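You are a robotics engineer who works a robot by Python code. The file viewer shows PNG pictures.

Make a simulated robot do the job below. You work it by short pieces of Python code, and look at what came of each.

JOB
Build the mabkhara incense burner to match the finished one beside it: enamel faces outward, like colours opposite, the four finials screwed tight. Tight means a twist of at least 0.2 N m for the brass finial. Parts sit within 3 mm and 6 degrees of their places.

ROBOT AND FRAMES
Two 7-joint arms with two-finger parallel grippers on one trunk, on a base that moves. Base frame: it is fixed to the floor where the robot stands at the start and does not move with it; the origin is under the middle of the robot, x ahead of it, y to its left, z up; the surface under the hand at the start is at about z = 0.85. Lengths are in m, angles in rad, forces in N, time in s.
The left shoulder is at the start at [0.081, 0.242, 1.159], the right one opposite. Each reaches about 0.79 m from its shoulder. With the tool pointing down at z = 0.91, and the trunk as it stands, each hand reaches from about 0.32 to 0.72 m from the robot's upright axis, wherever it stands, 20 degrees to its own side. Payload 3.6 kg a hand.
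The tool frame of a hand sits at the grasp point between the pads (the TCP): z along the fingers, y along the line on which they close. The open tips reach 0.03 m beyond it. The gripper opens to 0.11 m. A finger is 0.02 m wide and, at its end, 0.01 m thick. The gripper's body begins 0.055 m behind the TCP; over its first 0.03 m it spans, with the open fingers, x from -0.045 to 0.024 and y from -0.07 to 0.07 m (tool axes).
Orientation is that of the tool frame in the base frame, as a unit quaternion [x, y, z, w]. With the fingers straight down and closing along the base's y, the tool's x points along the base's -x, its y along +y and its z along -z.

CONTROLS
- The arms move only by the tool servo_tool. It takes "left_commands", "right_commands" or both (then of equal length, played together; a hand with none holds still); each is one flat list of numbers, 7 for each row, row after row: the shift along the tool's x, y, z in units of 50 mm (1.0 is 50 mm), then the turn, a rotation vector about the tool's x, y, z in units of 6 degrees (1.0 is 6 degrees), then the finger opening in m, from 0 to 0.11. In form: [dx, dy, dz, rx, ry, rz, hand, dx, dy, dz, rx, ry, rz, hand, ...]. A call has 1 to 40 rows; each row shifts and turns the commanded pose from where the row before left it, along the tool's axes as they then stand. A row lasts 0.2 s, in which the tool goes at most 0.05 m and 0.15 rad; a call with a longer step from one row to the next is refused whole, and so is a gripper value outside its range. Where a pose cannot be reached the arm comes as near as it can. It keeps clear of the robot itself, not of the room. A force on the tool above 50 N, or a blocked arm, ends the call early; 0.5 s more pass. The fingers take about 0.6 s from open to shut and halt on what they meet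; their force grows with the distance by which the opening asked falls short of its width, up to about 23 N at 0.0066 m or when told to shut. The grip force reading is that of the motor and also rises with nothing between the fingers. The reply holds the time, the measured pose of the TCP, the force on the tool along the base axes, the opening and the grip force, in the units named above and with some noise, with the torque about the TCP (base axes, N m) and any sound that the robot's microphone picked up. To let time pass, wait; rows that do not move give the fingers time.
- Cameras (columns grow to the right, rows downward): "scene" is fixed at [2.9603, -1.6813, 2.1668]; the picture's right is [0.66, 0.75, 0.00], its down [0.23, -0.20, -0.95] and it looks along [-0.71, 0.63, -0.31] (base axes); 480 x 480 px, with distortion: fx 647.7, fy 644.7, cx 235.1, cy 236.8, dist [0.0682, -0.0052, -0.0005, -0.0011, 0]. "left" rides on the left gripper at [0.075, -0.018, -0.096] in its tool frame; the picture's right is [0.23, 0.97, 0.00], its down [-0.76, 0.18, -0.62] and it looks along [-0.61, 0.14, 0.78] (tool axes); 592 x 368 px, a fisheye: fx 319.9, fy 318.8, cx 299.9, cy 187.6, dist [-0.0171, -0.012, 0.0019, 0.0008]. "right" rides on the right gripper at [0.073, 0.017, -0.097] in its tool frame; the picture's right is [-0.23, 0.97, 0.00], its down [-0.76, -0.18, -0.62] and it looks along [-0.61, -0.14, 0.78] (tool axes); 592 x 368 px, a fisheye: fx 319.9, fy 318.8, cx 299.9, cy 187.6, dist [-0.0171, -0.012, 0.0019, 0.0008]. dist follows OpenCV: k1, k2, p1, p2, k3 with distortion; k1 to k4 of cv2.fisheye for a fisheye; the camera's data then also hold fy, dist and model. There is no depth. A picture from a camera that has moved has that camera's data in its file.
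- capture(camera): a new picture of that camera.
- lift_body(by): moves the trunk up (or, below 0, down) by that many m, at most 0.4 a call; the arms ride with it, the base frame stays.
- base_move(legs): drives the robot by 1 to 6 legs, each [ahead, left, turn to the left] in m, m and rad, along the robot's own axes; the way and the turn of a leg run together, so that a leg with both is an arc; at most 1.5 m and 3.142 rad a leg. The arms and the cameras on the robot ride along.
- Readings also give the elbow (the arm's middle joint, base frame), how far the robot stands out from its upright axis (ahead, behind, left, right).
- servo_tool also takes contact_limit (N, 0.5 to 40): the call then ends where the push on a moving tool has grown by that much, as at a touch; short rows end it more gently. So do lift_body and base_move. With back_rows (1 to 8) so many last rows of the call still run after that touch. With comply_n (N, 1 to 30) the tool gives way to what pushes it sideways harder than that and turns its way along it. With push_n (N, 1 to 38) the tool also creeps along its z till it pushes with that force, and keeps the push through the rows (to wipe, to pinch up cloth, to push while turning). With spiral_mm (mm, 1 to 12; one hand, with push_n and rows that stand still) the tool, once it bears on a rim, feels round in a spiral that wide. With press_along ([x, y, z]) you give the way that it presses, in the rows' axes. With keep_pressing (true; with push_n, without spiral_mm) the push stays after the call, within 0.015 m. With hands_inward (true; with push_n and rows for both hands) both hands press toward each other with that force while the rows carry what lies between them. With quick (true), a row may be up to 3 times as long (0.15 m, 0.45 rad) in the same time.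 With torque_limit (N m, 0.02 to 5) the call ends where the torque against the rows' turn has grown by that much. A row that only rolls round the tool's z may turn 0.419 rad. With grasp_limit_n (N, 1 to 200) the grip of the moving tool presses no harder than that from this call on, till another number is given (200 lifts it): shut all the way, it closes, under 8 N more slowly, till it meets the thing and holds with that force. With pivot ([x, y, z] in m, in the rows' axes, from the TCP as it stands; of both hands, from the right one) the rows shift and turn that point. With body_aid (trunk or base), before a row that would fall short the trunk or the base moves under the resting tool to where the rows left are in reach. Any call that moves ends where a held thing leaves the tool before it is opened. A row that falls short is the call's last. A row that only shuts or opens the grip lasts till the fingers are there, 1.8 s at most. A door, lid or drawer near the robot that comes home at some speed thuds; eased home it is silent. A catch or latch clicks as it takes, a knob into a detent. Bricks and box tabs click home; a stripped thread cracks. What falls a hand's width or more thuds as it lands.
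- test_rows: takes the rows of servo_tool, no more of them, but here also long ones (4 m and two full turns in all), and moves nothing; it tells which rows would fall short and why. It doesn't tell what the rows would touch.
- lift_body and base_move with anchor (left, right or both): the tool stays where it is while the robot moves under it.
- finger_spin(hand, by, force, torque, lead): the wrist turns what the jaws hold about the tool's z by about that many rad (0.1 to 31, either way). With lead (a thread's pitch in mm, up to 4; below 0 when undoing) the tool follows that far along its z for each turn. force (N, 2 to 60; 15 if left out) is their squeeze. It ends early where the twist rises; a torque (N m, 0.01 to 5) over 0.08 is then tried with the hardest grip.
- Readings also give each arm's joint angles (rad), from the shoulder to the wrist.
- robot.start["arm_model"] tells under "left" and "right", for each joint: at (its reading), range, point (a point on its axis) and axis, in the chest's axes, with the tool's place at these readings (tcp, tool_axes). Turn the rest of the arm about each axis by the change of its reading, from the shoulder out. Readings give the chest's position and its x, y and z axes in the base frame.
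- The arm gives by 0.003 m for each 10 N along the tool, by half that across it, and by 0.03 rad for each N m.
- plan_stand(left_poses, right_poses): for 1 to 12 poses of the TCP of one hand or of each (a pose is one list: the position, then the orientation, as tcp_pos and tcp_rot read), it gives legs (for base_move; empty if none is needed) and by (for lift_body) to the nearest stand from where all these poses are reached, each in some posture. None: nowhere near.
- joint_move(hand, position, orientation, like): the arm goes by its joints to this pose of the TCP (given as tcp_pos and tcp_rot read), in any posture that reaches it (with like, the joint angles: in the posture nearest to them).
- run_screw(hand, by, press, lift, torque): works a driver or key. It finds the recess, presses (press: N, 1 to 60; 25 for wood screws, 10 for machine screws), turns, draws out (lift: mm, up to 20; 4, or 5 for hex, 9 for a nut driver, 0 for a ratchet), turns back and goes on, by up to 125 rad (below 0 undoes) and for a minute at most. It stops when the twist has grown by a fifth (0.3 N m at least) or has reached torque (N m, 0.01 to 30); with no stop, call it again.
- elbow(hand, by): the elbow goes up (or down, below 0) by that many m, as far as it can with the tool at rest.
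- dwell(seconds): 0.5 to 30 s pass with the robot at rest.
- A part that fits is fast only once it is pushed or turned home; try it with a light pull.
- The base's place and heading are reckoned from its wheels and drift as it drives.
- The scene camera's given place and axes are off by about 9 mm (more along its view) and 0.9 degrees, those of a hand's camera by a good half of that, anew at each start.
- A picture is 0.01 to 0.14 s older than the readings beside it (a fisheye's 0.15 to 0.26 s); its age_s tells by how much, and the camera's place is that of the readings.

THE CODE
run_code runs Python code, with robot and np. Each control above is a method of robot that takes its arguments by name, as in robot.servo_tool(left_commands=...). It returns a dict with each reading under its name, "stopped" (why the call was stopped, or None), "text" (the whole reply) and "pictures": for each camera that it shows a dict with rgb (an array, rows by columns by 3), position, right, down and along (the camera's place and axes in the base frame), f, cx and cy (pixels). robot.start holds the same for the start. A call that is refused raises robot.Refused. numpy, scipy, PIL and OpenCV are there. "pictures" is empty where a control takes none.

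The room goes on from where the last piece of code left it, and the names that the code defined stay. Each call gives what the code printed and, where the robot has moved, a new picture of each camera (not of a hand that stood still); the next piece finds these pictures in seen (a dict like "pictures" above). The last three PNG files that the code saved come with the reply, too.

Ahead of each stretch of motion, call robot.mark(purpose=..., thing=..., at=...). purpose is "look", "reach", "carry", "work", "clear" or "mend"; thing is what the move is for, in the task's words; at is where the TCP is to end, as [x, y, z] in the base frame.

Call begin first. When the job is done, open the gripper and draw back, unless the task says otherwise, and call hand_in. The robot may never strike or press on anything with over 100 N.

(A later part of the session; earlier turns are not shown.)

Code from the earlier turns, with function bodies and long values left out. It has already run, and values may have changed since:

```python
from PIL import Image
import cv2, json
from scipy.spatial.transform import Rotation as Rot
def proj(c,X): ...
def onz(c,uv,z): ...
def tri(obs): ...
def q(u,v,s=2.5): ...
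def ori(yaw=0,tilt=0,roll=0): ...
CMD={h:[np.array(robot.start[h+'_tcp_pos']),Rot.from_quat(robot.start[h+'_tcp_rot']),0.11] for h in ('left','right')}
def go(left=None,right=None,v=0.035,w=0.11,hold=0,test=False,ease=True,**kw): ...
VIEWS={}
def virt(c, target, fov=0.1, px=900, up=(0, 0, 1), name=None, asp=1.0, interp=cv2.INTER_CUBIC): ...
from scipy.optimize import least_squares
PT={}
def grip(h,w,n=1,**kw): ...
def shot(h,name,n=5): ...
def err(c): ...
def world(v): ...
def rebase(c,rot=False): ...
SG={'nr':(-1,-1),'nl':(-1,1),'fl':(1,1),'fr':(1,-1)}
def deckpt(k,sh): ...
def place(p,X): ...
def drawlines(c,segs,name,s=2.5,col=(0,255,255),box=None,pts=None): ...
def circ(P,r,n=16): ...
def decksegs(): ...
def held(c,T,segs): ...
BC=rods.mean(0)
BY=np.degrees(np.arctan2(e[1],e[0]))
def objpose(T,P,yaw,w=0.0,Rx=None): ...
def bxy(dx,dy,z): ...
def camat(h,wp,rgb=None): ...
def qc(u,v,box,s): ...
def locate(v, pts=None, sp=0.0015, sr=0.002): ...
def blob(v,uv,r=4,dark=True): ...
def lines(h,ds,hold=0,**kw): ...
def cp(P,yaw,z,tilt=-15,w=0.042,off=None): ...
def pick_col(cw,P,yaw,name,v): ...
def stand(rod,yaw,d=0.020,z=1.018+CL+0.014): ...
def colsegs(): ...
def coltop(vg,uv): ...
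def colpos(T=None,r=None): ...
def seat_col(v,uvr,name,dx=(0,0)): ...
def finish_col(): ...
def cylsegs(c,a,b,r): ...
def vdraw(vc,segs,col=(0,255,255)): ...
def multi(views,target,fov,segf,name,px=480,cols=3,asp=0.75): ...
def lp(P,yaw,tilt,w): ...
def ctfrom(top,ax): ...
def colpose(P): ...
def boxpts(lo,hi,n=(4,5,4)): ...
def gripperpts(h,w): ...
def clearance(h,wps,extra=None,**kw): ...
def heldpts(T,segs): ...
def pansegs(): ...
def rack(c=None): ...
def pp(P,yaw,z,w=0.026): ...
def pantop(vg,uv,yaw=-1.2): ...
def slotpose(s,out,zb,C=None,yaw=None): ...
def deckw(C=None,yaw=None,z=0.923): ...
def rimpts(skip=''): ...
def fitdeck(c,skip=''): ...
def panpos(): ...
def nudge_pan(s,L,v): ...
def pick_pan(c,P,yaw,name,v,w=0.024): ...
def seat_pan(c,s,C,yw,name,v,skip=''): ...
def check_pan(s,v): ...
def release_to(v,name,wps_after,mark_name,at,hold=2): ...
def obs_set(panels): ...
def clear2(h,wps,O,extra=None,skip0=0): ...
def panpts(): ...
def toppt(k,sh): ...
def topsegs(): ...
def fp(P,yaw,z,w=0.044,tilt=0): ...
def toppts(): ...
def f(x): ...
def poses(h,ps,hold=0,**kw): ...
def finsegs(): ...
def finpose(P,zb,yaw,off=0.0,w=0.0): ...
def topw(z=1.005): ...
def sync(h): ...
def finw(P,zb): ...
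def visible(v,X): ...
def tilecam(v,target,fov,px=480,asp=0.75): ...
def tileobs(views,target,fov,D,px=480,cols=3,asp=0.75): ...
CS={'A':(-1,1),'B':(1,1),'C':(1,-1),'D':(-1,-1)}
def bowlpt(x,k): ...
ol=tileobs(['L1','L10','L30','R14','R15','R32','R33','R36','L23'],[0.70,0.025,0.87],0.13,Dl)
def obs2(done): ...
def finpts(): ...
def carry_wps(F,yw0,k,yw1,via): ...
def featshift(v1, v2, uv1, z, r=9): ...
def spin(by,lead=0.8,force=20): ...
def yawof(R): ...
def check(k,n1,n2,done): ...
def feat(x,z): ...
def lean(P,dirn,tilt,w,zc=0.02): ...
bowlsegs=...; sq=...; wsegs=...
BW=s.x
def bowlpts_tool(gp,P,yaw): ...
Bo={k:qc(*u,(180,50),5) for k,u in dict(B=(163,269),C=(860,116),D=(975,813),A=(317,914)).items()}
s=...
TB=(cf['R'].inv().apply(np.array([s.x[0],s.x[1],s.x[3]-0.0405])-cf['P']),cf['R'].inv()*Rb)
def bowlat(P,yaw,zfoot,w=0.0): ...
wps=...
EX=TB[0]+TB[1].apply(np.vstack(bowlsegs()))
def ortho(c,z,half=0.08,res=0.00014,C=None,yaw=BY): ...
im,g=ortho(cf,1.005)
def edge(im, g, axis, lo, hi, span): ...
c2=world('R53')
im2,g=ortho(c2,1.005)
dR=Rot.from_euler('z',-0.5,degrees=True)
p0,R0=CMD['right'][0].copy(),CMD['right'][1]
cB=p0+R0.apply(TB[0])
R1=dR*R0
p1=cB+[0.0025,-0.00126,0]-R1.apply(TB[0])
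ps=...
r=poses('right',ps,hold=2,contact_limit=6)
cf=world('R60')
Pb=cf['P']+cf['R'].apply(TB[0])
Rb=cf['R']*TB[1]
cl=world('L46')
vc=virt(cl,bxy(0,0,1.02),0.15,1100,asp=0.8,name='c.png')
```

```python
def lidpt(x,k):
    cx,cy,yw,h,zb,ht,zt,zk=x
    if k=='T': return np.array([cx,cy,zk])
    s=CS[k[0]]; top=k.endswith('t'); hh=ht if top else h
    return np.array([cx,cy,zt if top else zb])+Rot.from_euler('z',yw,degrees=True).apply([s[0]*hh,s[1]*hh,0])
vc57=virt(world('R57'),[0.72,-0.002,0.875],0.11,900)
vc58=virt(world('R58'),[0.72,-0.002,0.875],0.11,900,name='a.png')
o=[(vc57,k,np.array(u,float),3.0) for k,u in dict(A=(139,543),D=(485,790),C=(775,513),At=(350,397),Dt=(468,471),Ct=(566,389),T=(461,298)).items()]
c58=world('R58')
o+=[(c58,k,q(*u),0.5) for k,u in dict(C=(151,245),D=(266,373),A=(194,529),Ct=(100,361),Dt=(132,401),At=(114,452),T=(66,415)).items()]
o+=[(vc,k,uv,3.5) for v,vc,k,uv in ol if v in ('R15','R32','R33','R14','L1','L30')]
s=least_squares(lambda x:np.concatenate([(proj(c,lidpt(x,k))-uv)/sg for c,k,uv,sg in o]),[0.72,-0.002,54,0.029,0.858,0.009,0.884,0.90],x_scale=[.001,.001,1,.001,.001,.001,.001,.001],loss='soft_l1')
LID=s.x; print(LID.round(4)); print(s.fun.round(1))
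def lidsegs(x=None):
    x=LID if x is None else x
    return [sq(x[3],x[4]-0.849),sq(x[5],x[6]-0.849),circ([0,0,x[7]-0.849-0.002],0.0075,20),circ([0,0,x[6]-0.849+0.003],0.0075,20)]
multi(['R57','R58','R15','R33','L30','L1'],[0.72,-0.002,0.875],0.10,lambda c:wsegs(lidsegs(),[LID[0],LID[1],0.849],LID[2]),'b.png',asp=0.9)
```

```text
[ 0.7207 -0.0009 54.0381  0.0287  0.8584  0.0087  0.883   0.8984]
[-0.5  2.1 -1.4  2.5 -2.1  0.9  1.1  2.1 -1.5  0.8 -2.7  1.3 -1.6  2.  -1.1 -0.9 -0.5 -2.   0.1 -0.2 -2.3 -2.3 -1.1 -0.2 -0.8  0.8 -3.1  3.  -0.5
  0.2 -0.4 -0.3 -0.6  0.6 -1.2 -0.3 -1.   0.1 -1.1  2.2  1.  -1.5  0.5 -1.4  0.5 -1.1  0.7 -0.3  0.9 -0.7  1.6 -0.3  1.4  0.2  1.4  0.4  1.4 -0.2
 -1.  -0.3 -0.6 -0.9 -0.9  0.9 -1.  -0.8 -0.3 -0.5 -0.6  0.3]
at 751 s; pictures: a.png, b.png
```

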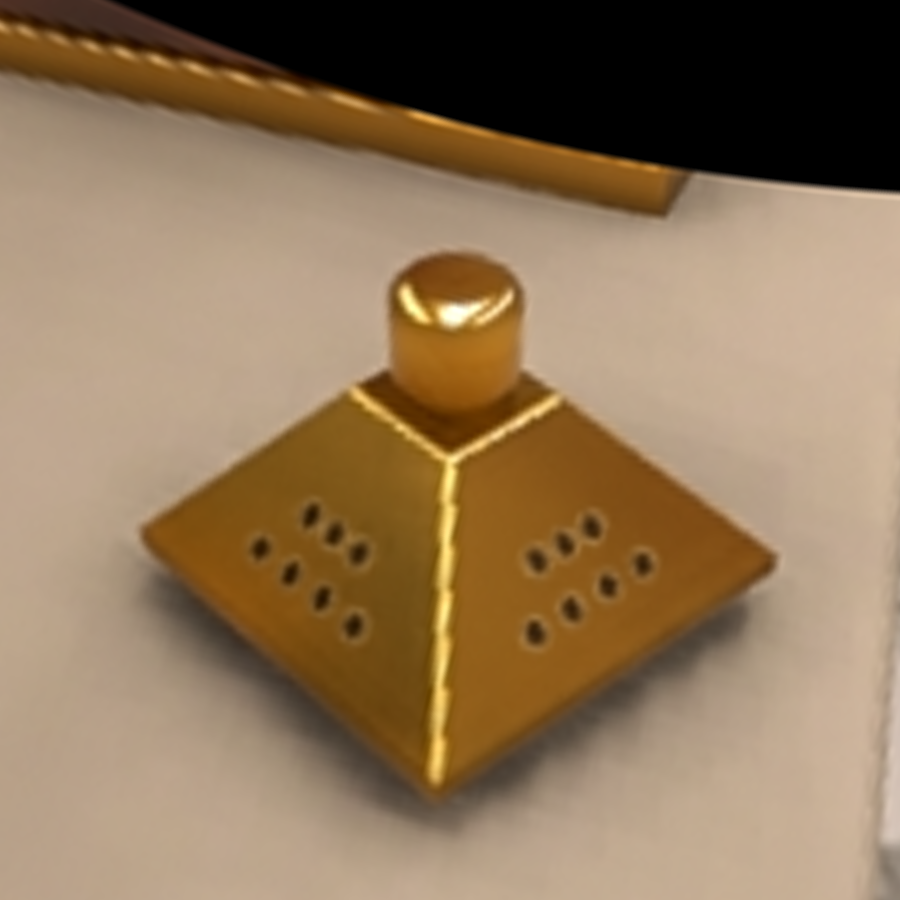

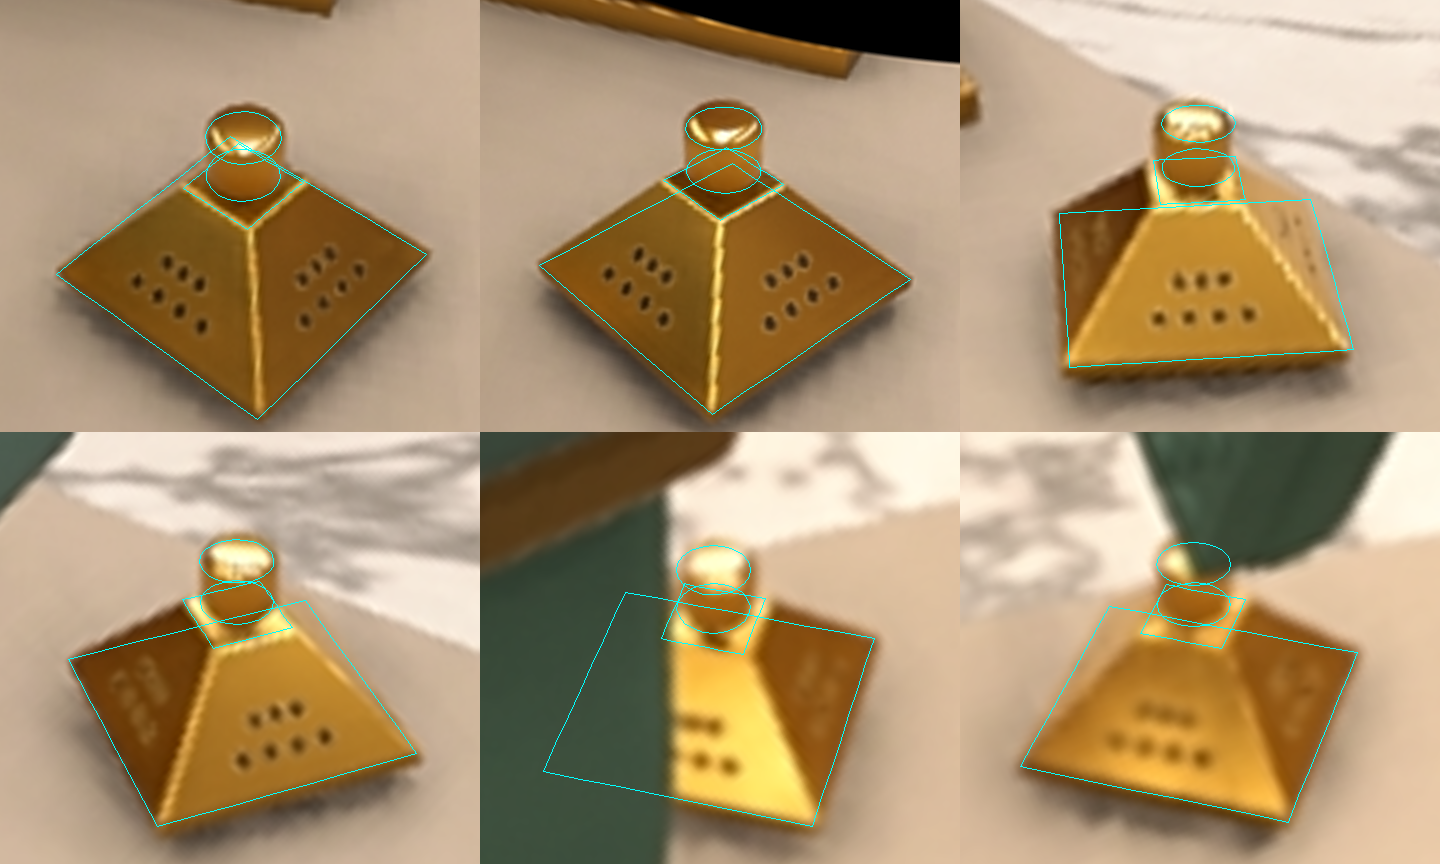

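```python
rebase(VIEWS['R60'])
def knobgrasp(P,dn,tl,w,z=0.9152,h0=0.010):
    d=np.array([np.cos(np.radians(dn)),np.sin(np.radians(dn))]); return (np.r_[np.array(P[:2])-h0*d,z],ori(dn-180,-tl),w)
gl=knobgrasp(LID,28,28,0.036)
prel=(gl[0]-gl[1].apply([0,0,0.05]),gl[1],0.036)
p0,R0=CMD['right'][0].copy(),CMD['right'][1]
wps=[(p0+[0,0,0.05],R0,0.07),(np.array([0.55,-0.075,1.085]),ori(15-180,-26),0.05),prel]
sv=CMD['right'][2]; CMD['right'][2]=0.07
O=obs2(['nr','fl','nl','fr']); O['bowl']=lambda:(bxy(0,0,1.02),BY,[0.029,0.029,0.015])
clear2('right',wps+[gl],O,skip0=3); r=go(right=wps+[gl],v=0.028,test=True); CMD['right'][2]=sv
if 'short' not in r['text']:
    robot.mark(purpose='clear',thing='brass bowl',at=(p0+[0,0,0.05]).tolist())
    r=grip('right',0.07,3)
    c=shot('right','R61')
    robot.mark(purpose='reach',thing='lid of the burner',at=gl[0].tolist())
    r=go(right=wps,v=0.028,hold=3)
    c=shot('right','R62'); cf=world('R62')
    drawlines(cf,wsegs(lidsegs(),[LID[0],LID[1],0.849],LID[2]),'a.png',s=2.5)
    im,g=ortho(cf,0.8584,half=0.045,res=0.0001,C=LID[:2],yaw=LID[2]); Image.fromarray(im).save('b.png')
    c=shot('left','L47'); cl=world('L47')
    vc=virt(cl,bxy(0,0,1.02),0.17,1100,asp=0.8,name='c.png')
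```

```text
{'body': (26, 0.0), 'fin_nr': (24, 0.0), 'fin_nl': (24, 0.0), 'fin_fl': (10, 0.26), 'fin_fr': (11, 0.25), 'bowl': (5, 0.0)}
17 every row is in reach
right p [ 0.4288 -0.108   1.0415] err mm [-1.5  0.7 -0.3] deg [-0.11 -0.03 -0.3 ] F [0.1, 0.7, 0.6] T [0.01, -0.01, 0.02] w 0.0698 g 0.1
t 752.2 stopped None
  >> right joints allow a turn about the tool's z of: [2.443, -4.189]
R61 pose-cmd mm [-0.4 -0.  -0.6] deg [-0.12 -0.11 -0.31]
right p [ 0.6918 -0.0174  0.9594] err mm [ 0.7 -0.7  0.1] deg [-0.06  0.2  -0.2 ] F [0.1, 0.3, 0.2] T [0.0, 0.03, 0.01] w 0.0356 g 0.1
t 755.9 stopped None
  >> right joints allow a turn about the tool's z of: [3.142, -2.967]
R62 pose-cmd mm [ 0.7 -0.3 -0.3] deg [-0.02  0.12 -0.2 ]
L47 pose-cmd mm [ 0.6  0.5 -1.8] deg [-0.16 -0.24 -0.07]
at 756 s; pictures: scene, right, a.png, b.png, c.png
```

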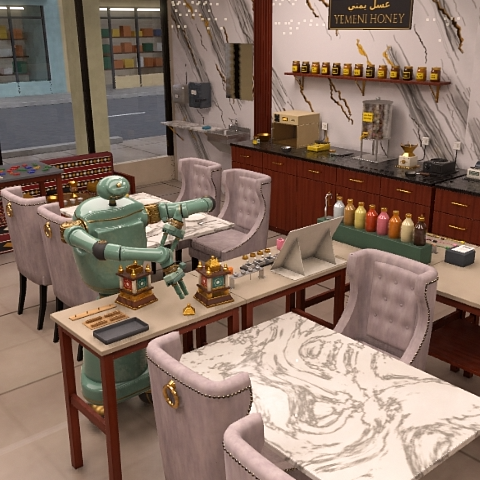

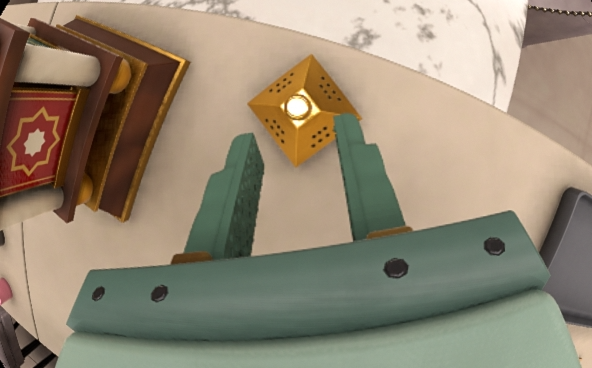

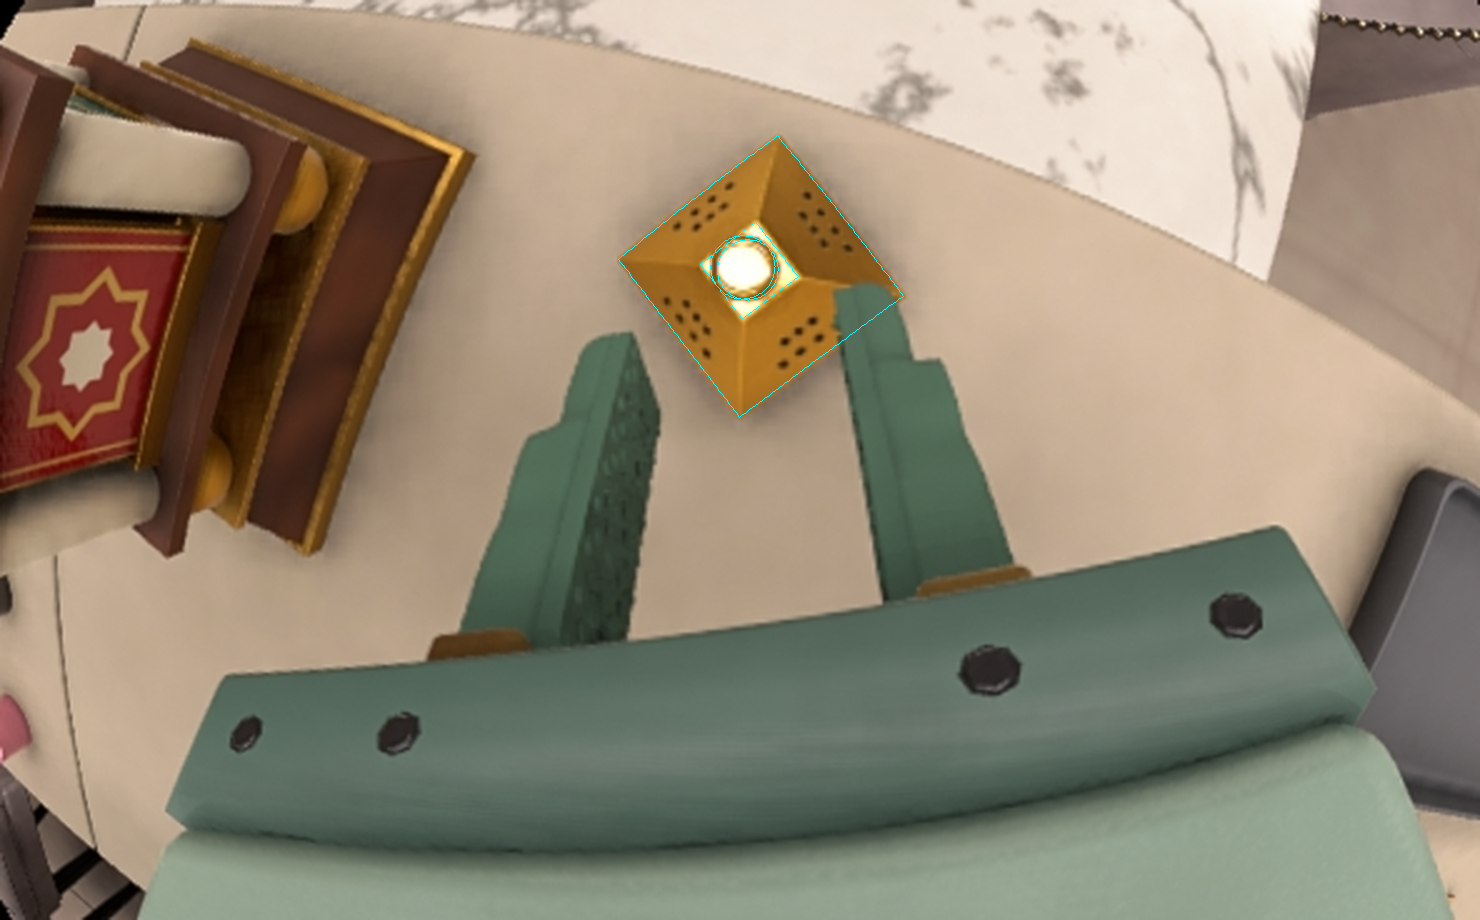

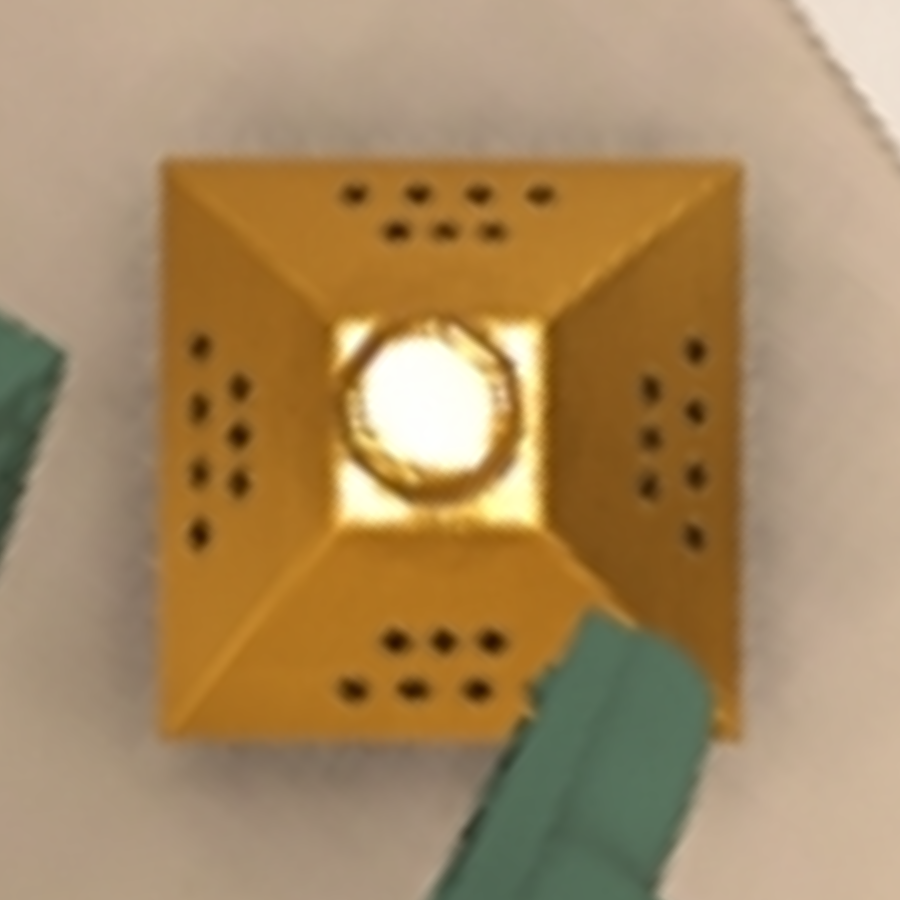

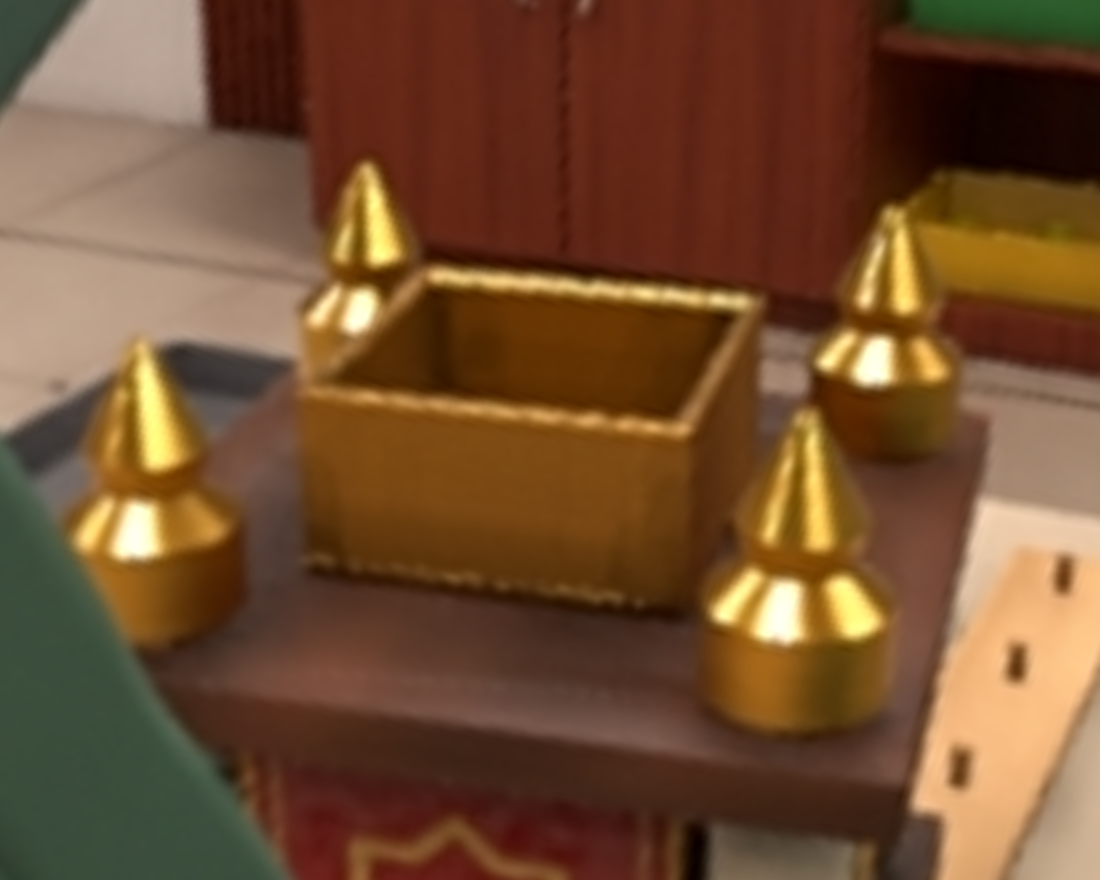

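```python
rebase(VIEWS['R62'])
gl=knobgrasp([LID[0]+0.0001,LID[1]-0.0002],28,28,0.032,z=0.9152)
r=go(right=[gl],v=0.016,hold=1)
r=grip('right',0.0,3)
print(r['text'].split('right_tcp_pos')[1][:200])
c=shot('right','R63'); cf=world('R63')
drawlines(cf,wsegs(lidsegs(),[LID[0],LID[1],0.849],LID[2]),'a.png',s=2.5)
im,g=ortho(cf,0.8584,half=0.045,res=0.0001,C=LID[:2],yaw=LID[2]); Image.fromarray(im).save('b.png')
c61=world('R61'); im,g=ortho(c61,1.005); 
print('R61 plate far',[edge(im,g,0,0.06,0.07,sp) for sp in ((0.015,0.028),(-0.028,-0.015))],'left',edge(im,g,1,0.058,0.07,(0.012,0.026)),'right',edge(im,g,1,-0.07,-0.058,(0.012,0.026)))
im,g=ortho(c61,1.035,half=0.045,res=0.0001); Image.fromarray(im).save('c.png')
```

```text
right p [ 0.711  -0.0064  0.9161] err mm [-0.9 -0.6  0.9] deg [-0.05 -0.06  0.03] F [-0.2, -0.2, -0.3] T [0.06, 0.0, 0.0] w 0.0323 g 0.0
t 757.5 stopped None
  >> right joints allow a turn about the tool's z of: [3.316, -2.967]
right p [ 0.7104 -0.0054  0.9163] err mm [-1.5  0.4  1.1] deg [-0.05 -0.06  0.03] F [-0.3, 0.7, 0.2] T [0.02, -0.02, 0.02] w 0.0149 g 23.2
t 758.5 stopped None
  >> right joints allow a turn about the tool's z of: [3.316, -2.967]
: [0.7104, -0.0054, 0.9163]
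right_tcp_rot: [0.941, 0.235, 0.235, -0.058]
right_contact_force: [-0.3, 0.7, 0.2]
right_mean force: [0.26, -0.13, -0.07]
right_ft_torque: [0.02, -0.02, 0.02]
right_gripper
R63 pose-cmd mm [-0.7  0.9  1.2] deg [ 0.01 -0.12 -0.08]
R61 plate far [64.88, 64.74] left 62.64 right -65.6
at 759 s; pictures: scene, right, a.png, b.png, c.png
```

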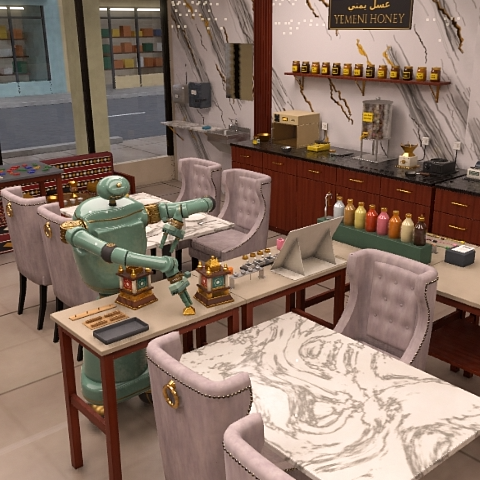

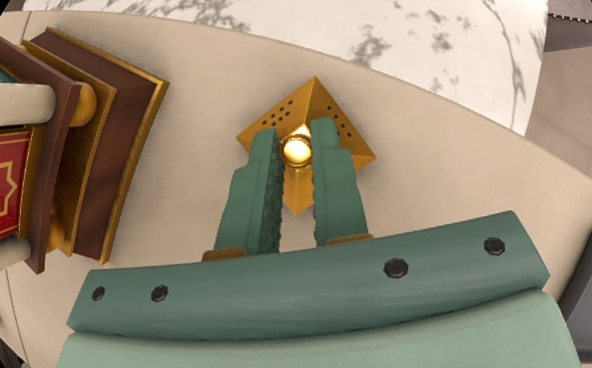

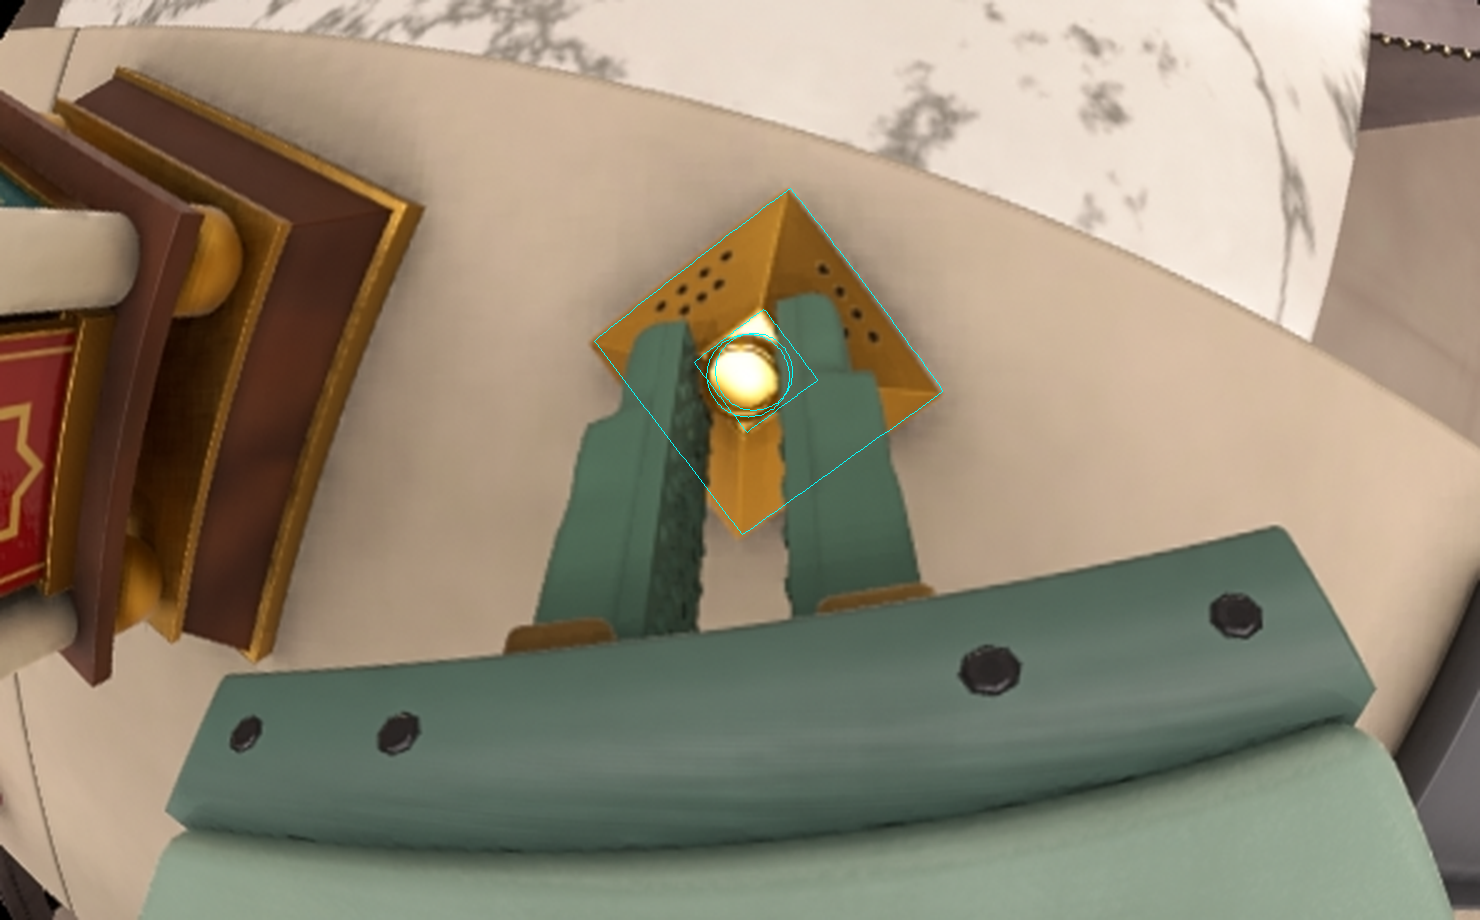

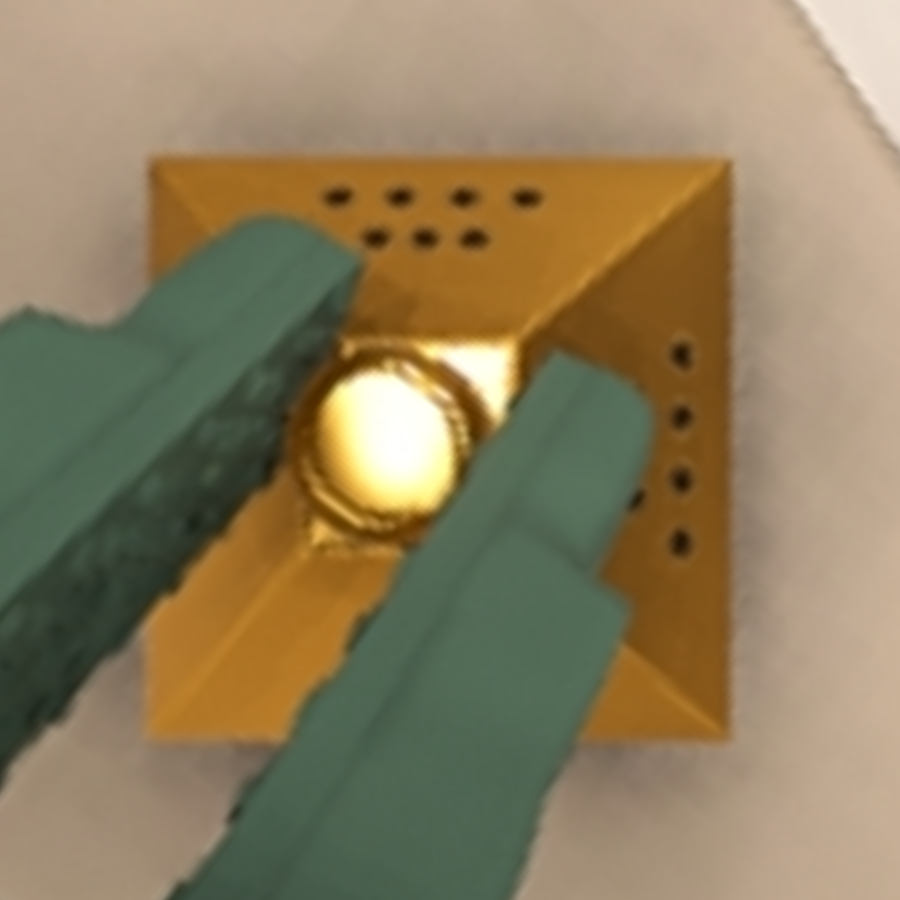

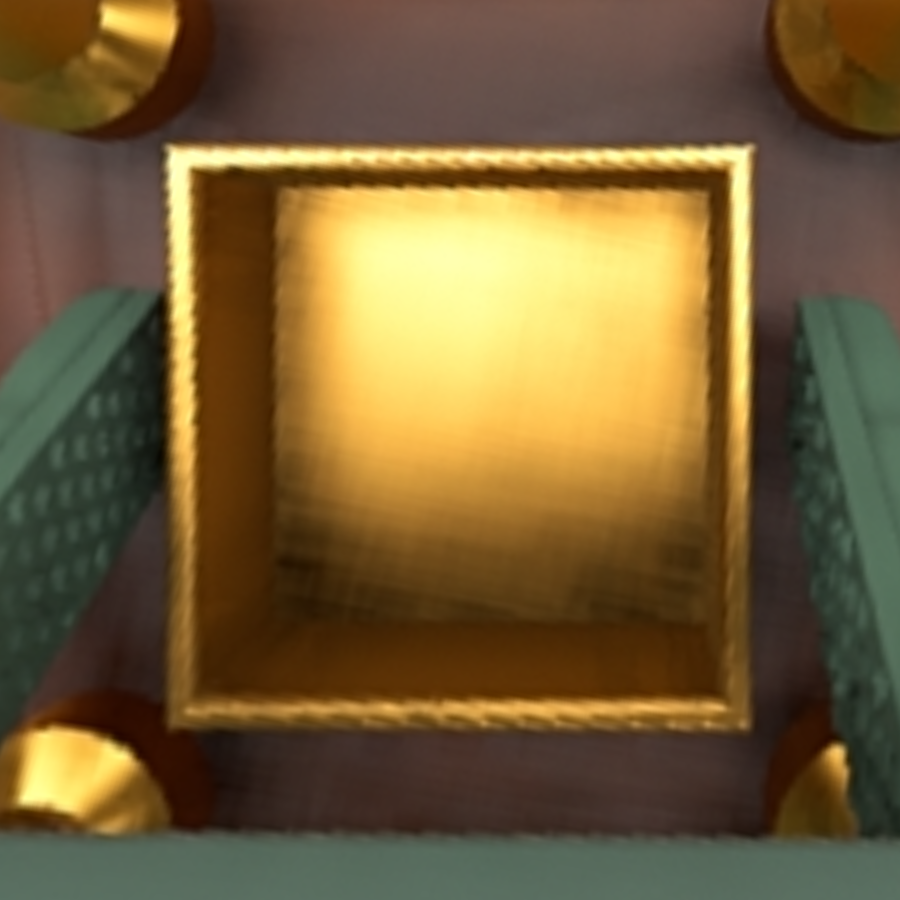

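```python
cf=world('R63')
yl=LID[2]-0.3; Rl=Rot.from_euler('z',yl,degrees=True); Pl=np.array([LID[0],LID[1],0.849])+Rl.apply([0.0001,0.00095,0])
TL=(cf['R'].inv().apply(Pl-cf['P']),cf['R'].inv()*Rl); print(TL[0],TL[1].as_euler('xyz',degrees=True))
rebase(VIEWS['R63'])
def lidat(P,yaw,zb,w=0.0): return objpose(TL,[P[0],P[1],zb],yaw,w)
BO=bxy(0.0012,-0.001,0)
wps=[lidat([Pl[0]-0.008,Pl[1]-0.004],yl,0.885),lidat([0.61,-0.06],36,1.035),lidat([0.50,-0.10],13,1.072),lidat([BO[0]+0.004,BO[1]],8.4,1.062),lidat(BO,8.3,1.042)]
EX=TL[0]+TL[1].apply(np.vstack(lidsegs()+[sq(0.026,0)]))
CMD['right'][2]=0.015
clear2('right',[(a,b,0.015) for a,b,_ in wps],O,extra=EX); CMD['right'][2]=0.0
r=go(right=wps,v=0.022,test=True)
if 'short' not in r['text']:
    robot.mark(purpose='carry',thing='lid onto the bowl',at=lidat(BO,8.3,1.028)[0].tolist())
    r=go(right=wps,v=0.022,w=0.09,hold=3)
    print(r['text'].split('right_tcp_pos')[1][:200])
    c=shot('right','R64'); cf=world('R64')
    drawlines(cf,held(cf,TL,lidsegs())+topw(1.005),'a.png',s=2.5)
    c=shot('left','L48'); cl=world('L48')
    vc=virt(cl,bxy(0,0,1.045),0.15,1100,asp=0.8,name='c.png')
    im,g=ortho(cf,1.005); Image.fromarray(im).save('b.png')
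```

```text
[-0.023  -0.0001  0.0641] [-166.8587  -25.076   -28.7408]
{'fin_nr': (10, 0.99), 'fin_nl': (11, 0.99), 'fin_fl': (10, 0.99), 'fin_fr': (8, 0.99), 'bowl': (7, 0.99)}
21 every row is in reach
right p [ 0.4285 -0.1058  1.1084] err mm [ 1.  -0.9 -1. ] deg [-0.05  0.01 -0.05] F [0.4, -0.4, -1.4] T [-0.02, 0.01, 0.01] w 0.0149 g 23.2
t 763.4 stopped None
  >> right joints allow a turn about the tool's z of: [2.094, -4.363]
: [0.4285, -0.1058, 1.1084]
right_tcp_rot: [0.959, -0.148, 0.24, 0.038]
right_contact_force: [0.4, -0.4, -1.4]
right_mean force: [-0.01, -0.16, -0.87]
right_ft_torque: [-0.02, 0.01, 0.01]
right_grippe
R64 pose-cmd mm [ 0.6 -0.5 -0.5] deg [ 0.02 -0.05 -0.04]
L48 pose-cmd mm [ 0.5  0.5 -1.8] deg [-0.16 -0.24 -0.07]
at 763 s; pictures: scene, right, a.png, c.png, b.png
```

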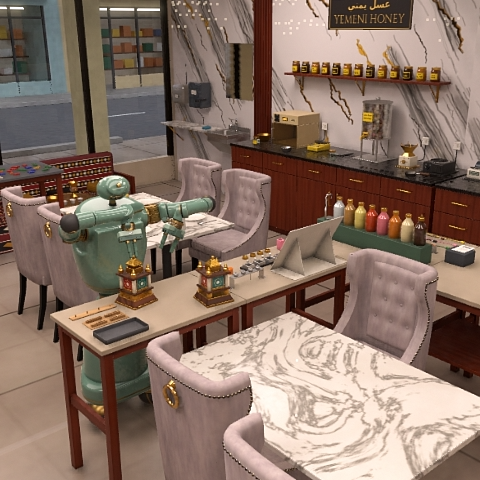

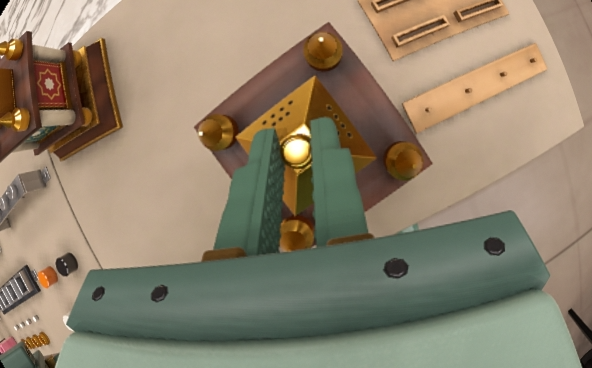

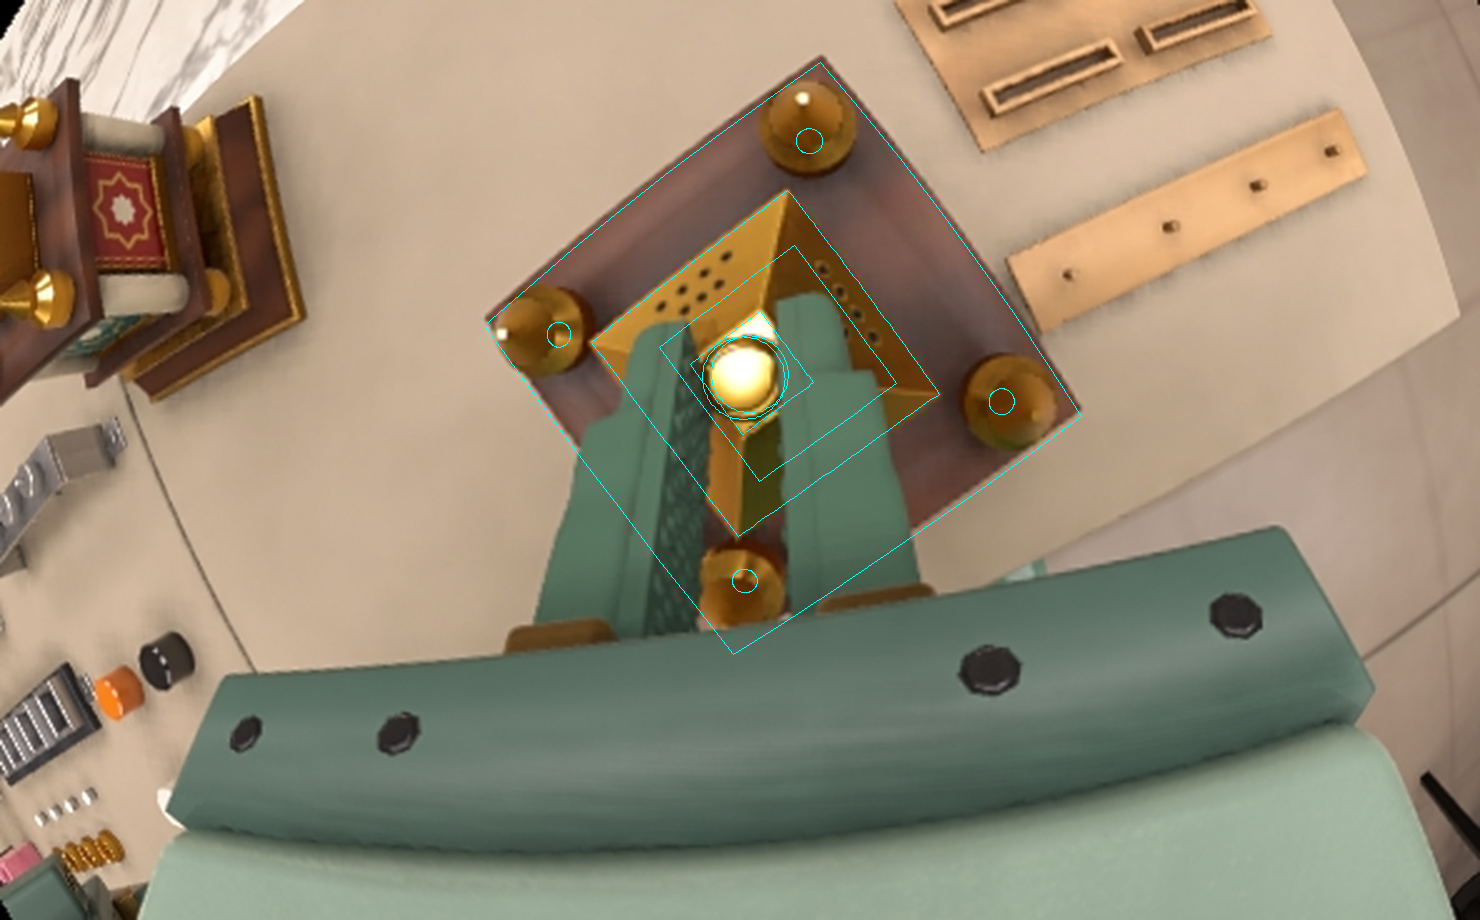

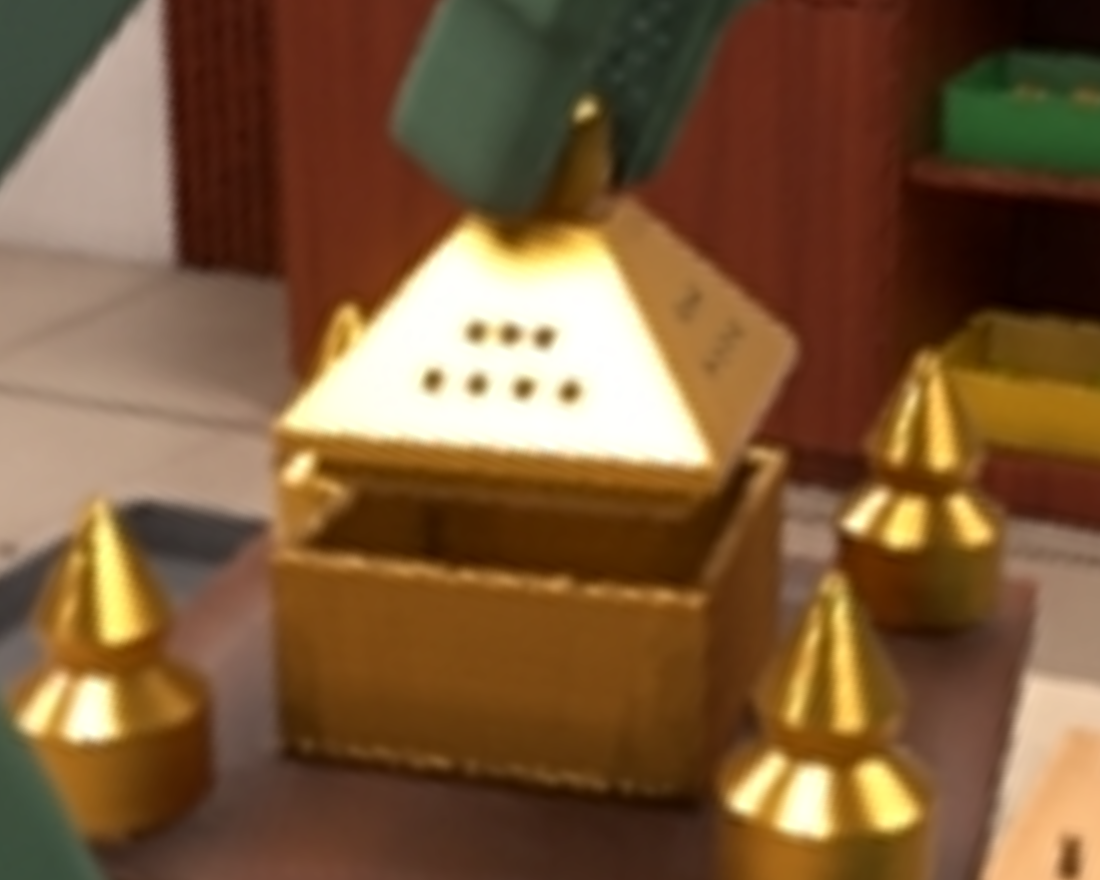

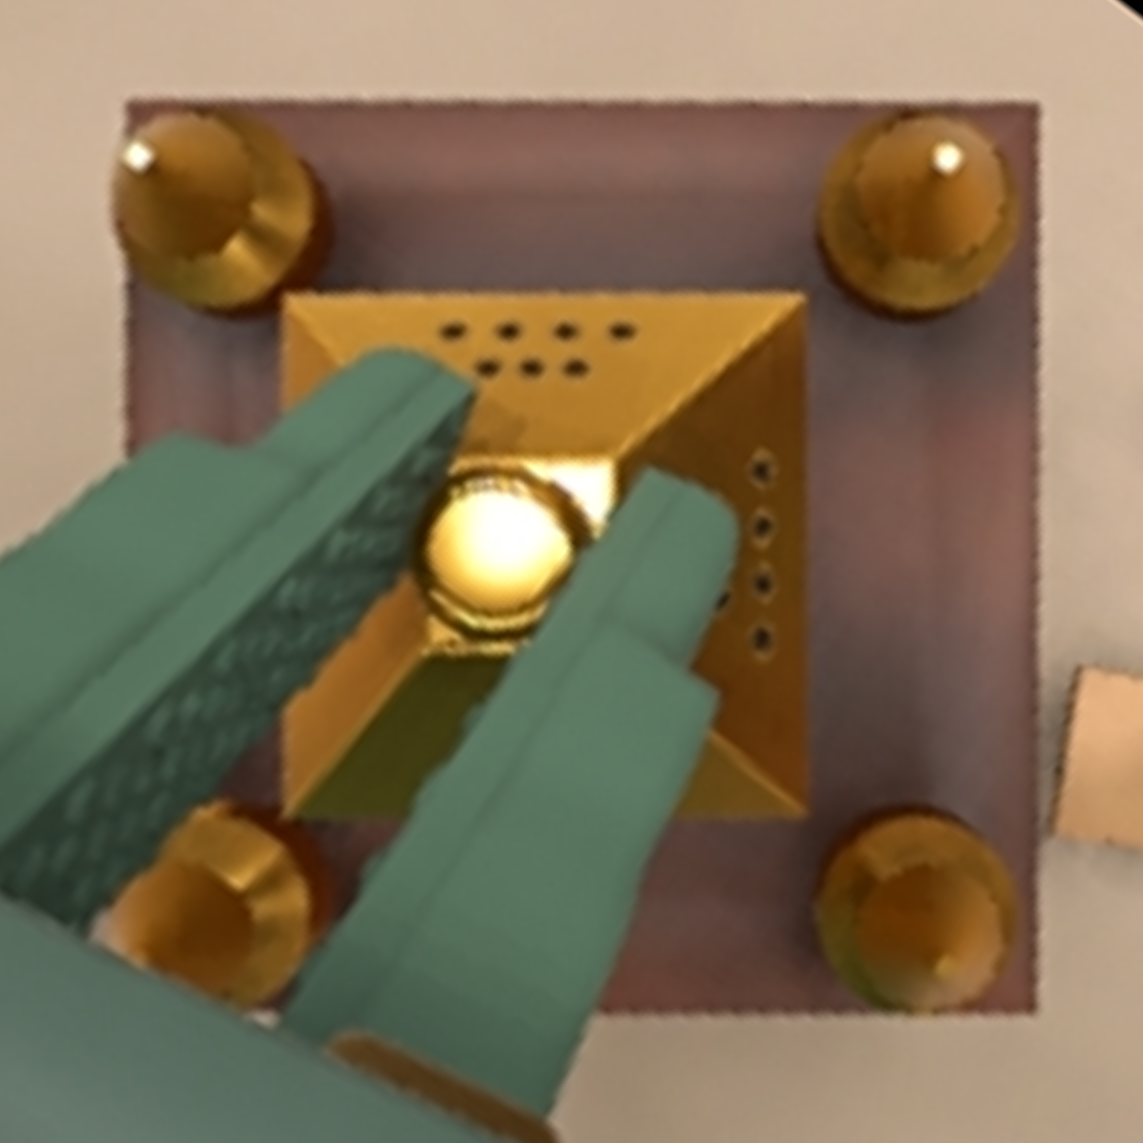

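```python
cf=world('R64'); im,g=ortho(cf,1.005)
far=edge(im,g,0,0.06,0.07,(-0.025,0.025)); near=edge(im,g,0,-0.068,-0.058,(-0.03,-0.008)); lf=edge(im,g,1,0.058,0.07,(0.018,0.03)); rt=edge(im,g,1,-0.07,-0.058,(0.0,0.03))
pc=np.array([(far+near)/2,(lf+rt)/2]); print(far,near,lf,rt,pc)
Pb=cf['P']+cf['R'].apply(TL[0]); Rb=cf['R']*TL[1]
ll=Rot.from_euler('z',-BY,degrees=True).apply(Pb-[BC[0],BC[1],1.035])*1e3
print('lid local',ll.round(2),Rb.as_euler('xyz',degrees=True),'bowl',pc+[0.5,0.55])
cl=world('L48'); vc=virt(cl,bxy(0,0,1.045),0.15,1100,asp=0.8)
bw=[tri([(vc,np.array(u,float))])[0] if 0 else onz(vc,np.array(u,float),1.035) for u in ((272,552),(703,598),(786,455))]
lw=[onz(vc,np.array(u,float),Pb[2]+0.0094) for u in ((276,428),(718,470),(797,345))]
print([np.round((a-b)*1e3,1) for a,b in zip(lw,bw)])
for u,b in zip(((276,428),(718,470),(797,345)),bw): print(u,proj(vc,np.r_[b[:2],Pb[2]+0.0094]).round(1))
```

```text
66.0 -61.96 62.5 -65.46 [ 2.02 -1.48]
lid local [ 1.81 -1.53  6.47] [ 0.0137 -0.0531  8.2594] bowl [ 2.52 -0.93]
[array([ 0.9, -3.8, 15.9]), array([-0.3, -3.6, 15.9]), array([-0. , -3.4, 15.9])]
(276, 428) [267.4 437.6]
(718, 470) [705.7 478.7]
(797, 345) [789.5 351.2]
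at 763 s; pictures: none, as the robot has not moved
```

```python
r=lines('right',[[0.0005,0.0006,-0.0015],[0.0002,0.0003,-0.002]]+[[0,0,-0.0013]]*10,hold=2,contact_limit=5)
print(r['text'].split('right_tcp_pos')[1][:200])
c=shot('right','R65'); cf=world('R65'); im,g=ortho(cf,1.005); Image.fromarray(im).save('b.png')
far=edge(im,g,0,0.06,0.07,(-0.025,0.025)); near=edge(im,g,0,-0.068,-0.058,(-0.03,-0.012)); lf=edge(im,g,1,0.058,0.07,(0.02,0.03)); rt=edge(im,g,1,-0.07,-0.058,(0.0,0.03))
pc=np.array([(far+near)/2,(lf+rt)/2])
Pb=cf['P']+cf['R'].apply(TL[0]); Rb=cf['R']*TL[1]
ll=Rot.from_euler('z',-BY,degrees=True).apply(Pb-[BC[0],BC[1],1.035])*1e3
print('lid local',ll.round(2),Rb.as_euler('xyz',degrees=True),'bowl',pc+[0.5,0.55])
c=shot('left','L49'); cl=world('L49')
vc=virt(cl,bxy(0,0,1.045),0.15,1100,asp=0.8,name='c.png')
```

```text
right p [ 0.4278 -0.104   1.0953] err mm [-0.4  0.   2.4] deg [ 0.04 -0.14 -0.04] F [0.0, 0.4, 1.5] T [-0.03, -0.01, 0.0] w 0.0149 g 23.4
t 766.5 stopped stopped in row 13 (right hand): the force on the tool changed by as much as was asked; the commanded pose now lies on the row's line, as far along as the tool got
  >> right joints allow a turn about the tool's z of: [2.094, -4.538] | stopped in row 13 (right hand): the force on the tool changed by as much as was asked; the commanded pose now lies on the row's line, as far along as the tool got
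: [0.4278, -0.104, 1.0953]
right_tcp_rot: [0.958, -0.148, 0.241, 0.037]
right_contact_force: [0.0, 0.4, 1.5]
right_ft_torque: [-0.03, -0.01, 0.0]
right_gripper_width: 0.0149
right_gripper_force: 23.4

R65 pose-cmd mm [ 0.2  0.7 -0.3] deg [ 0.03 -0.2  -0.04]
lid local [ 2.15  0.58 -7.33] [ 0.0005 -0.2043  8.2578] bowl [ 1.47 -0.02]
L49 pose-cmd mm [ 0.1  0.6 -1.3] deg [-0.19 -0.24 -0.04]
at 767 s; pictures: scene, right, b.png, c.png
```

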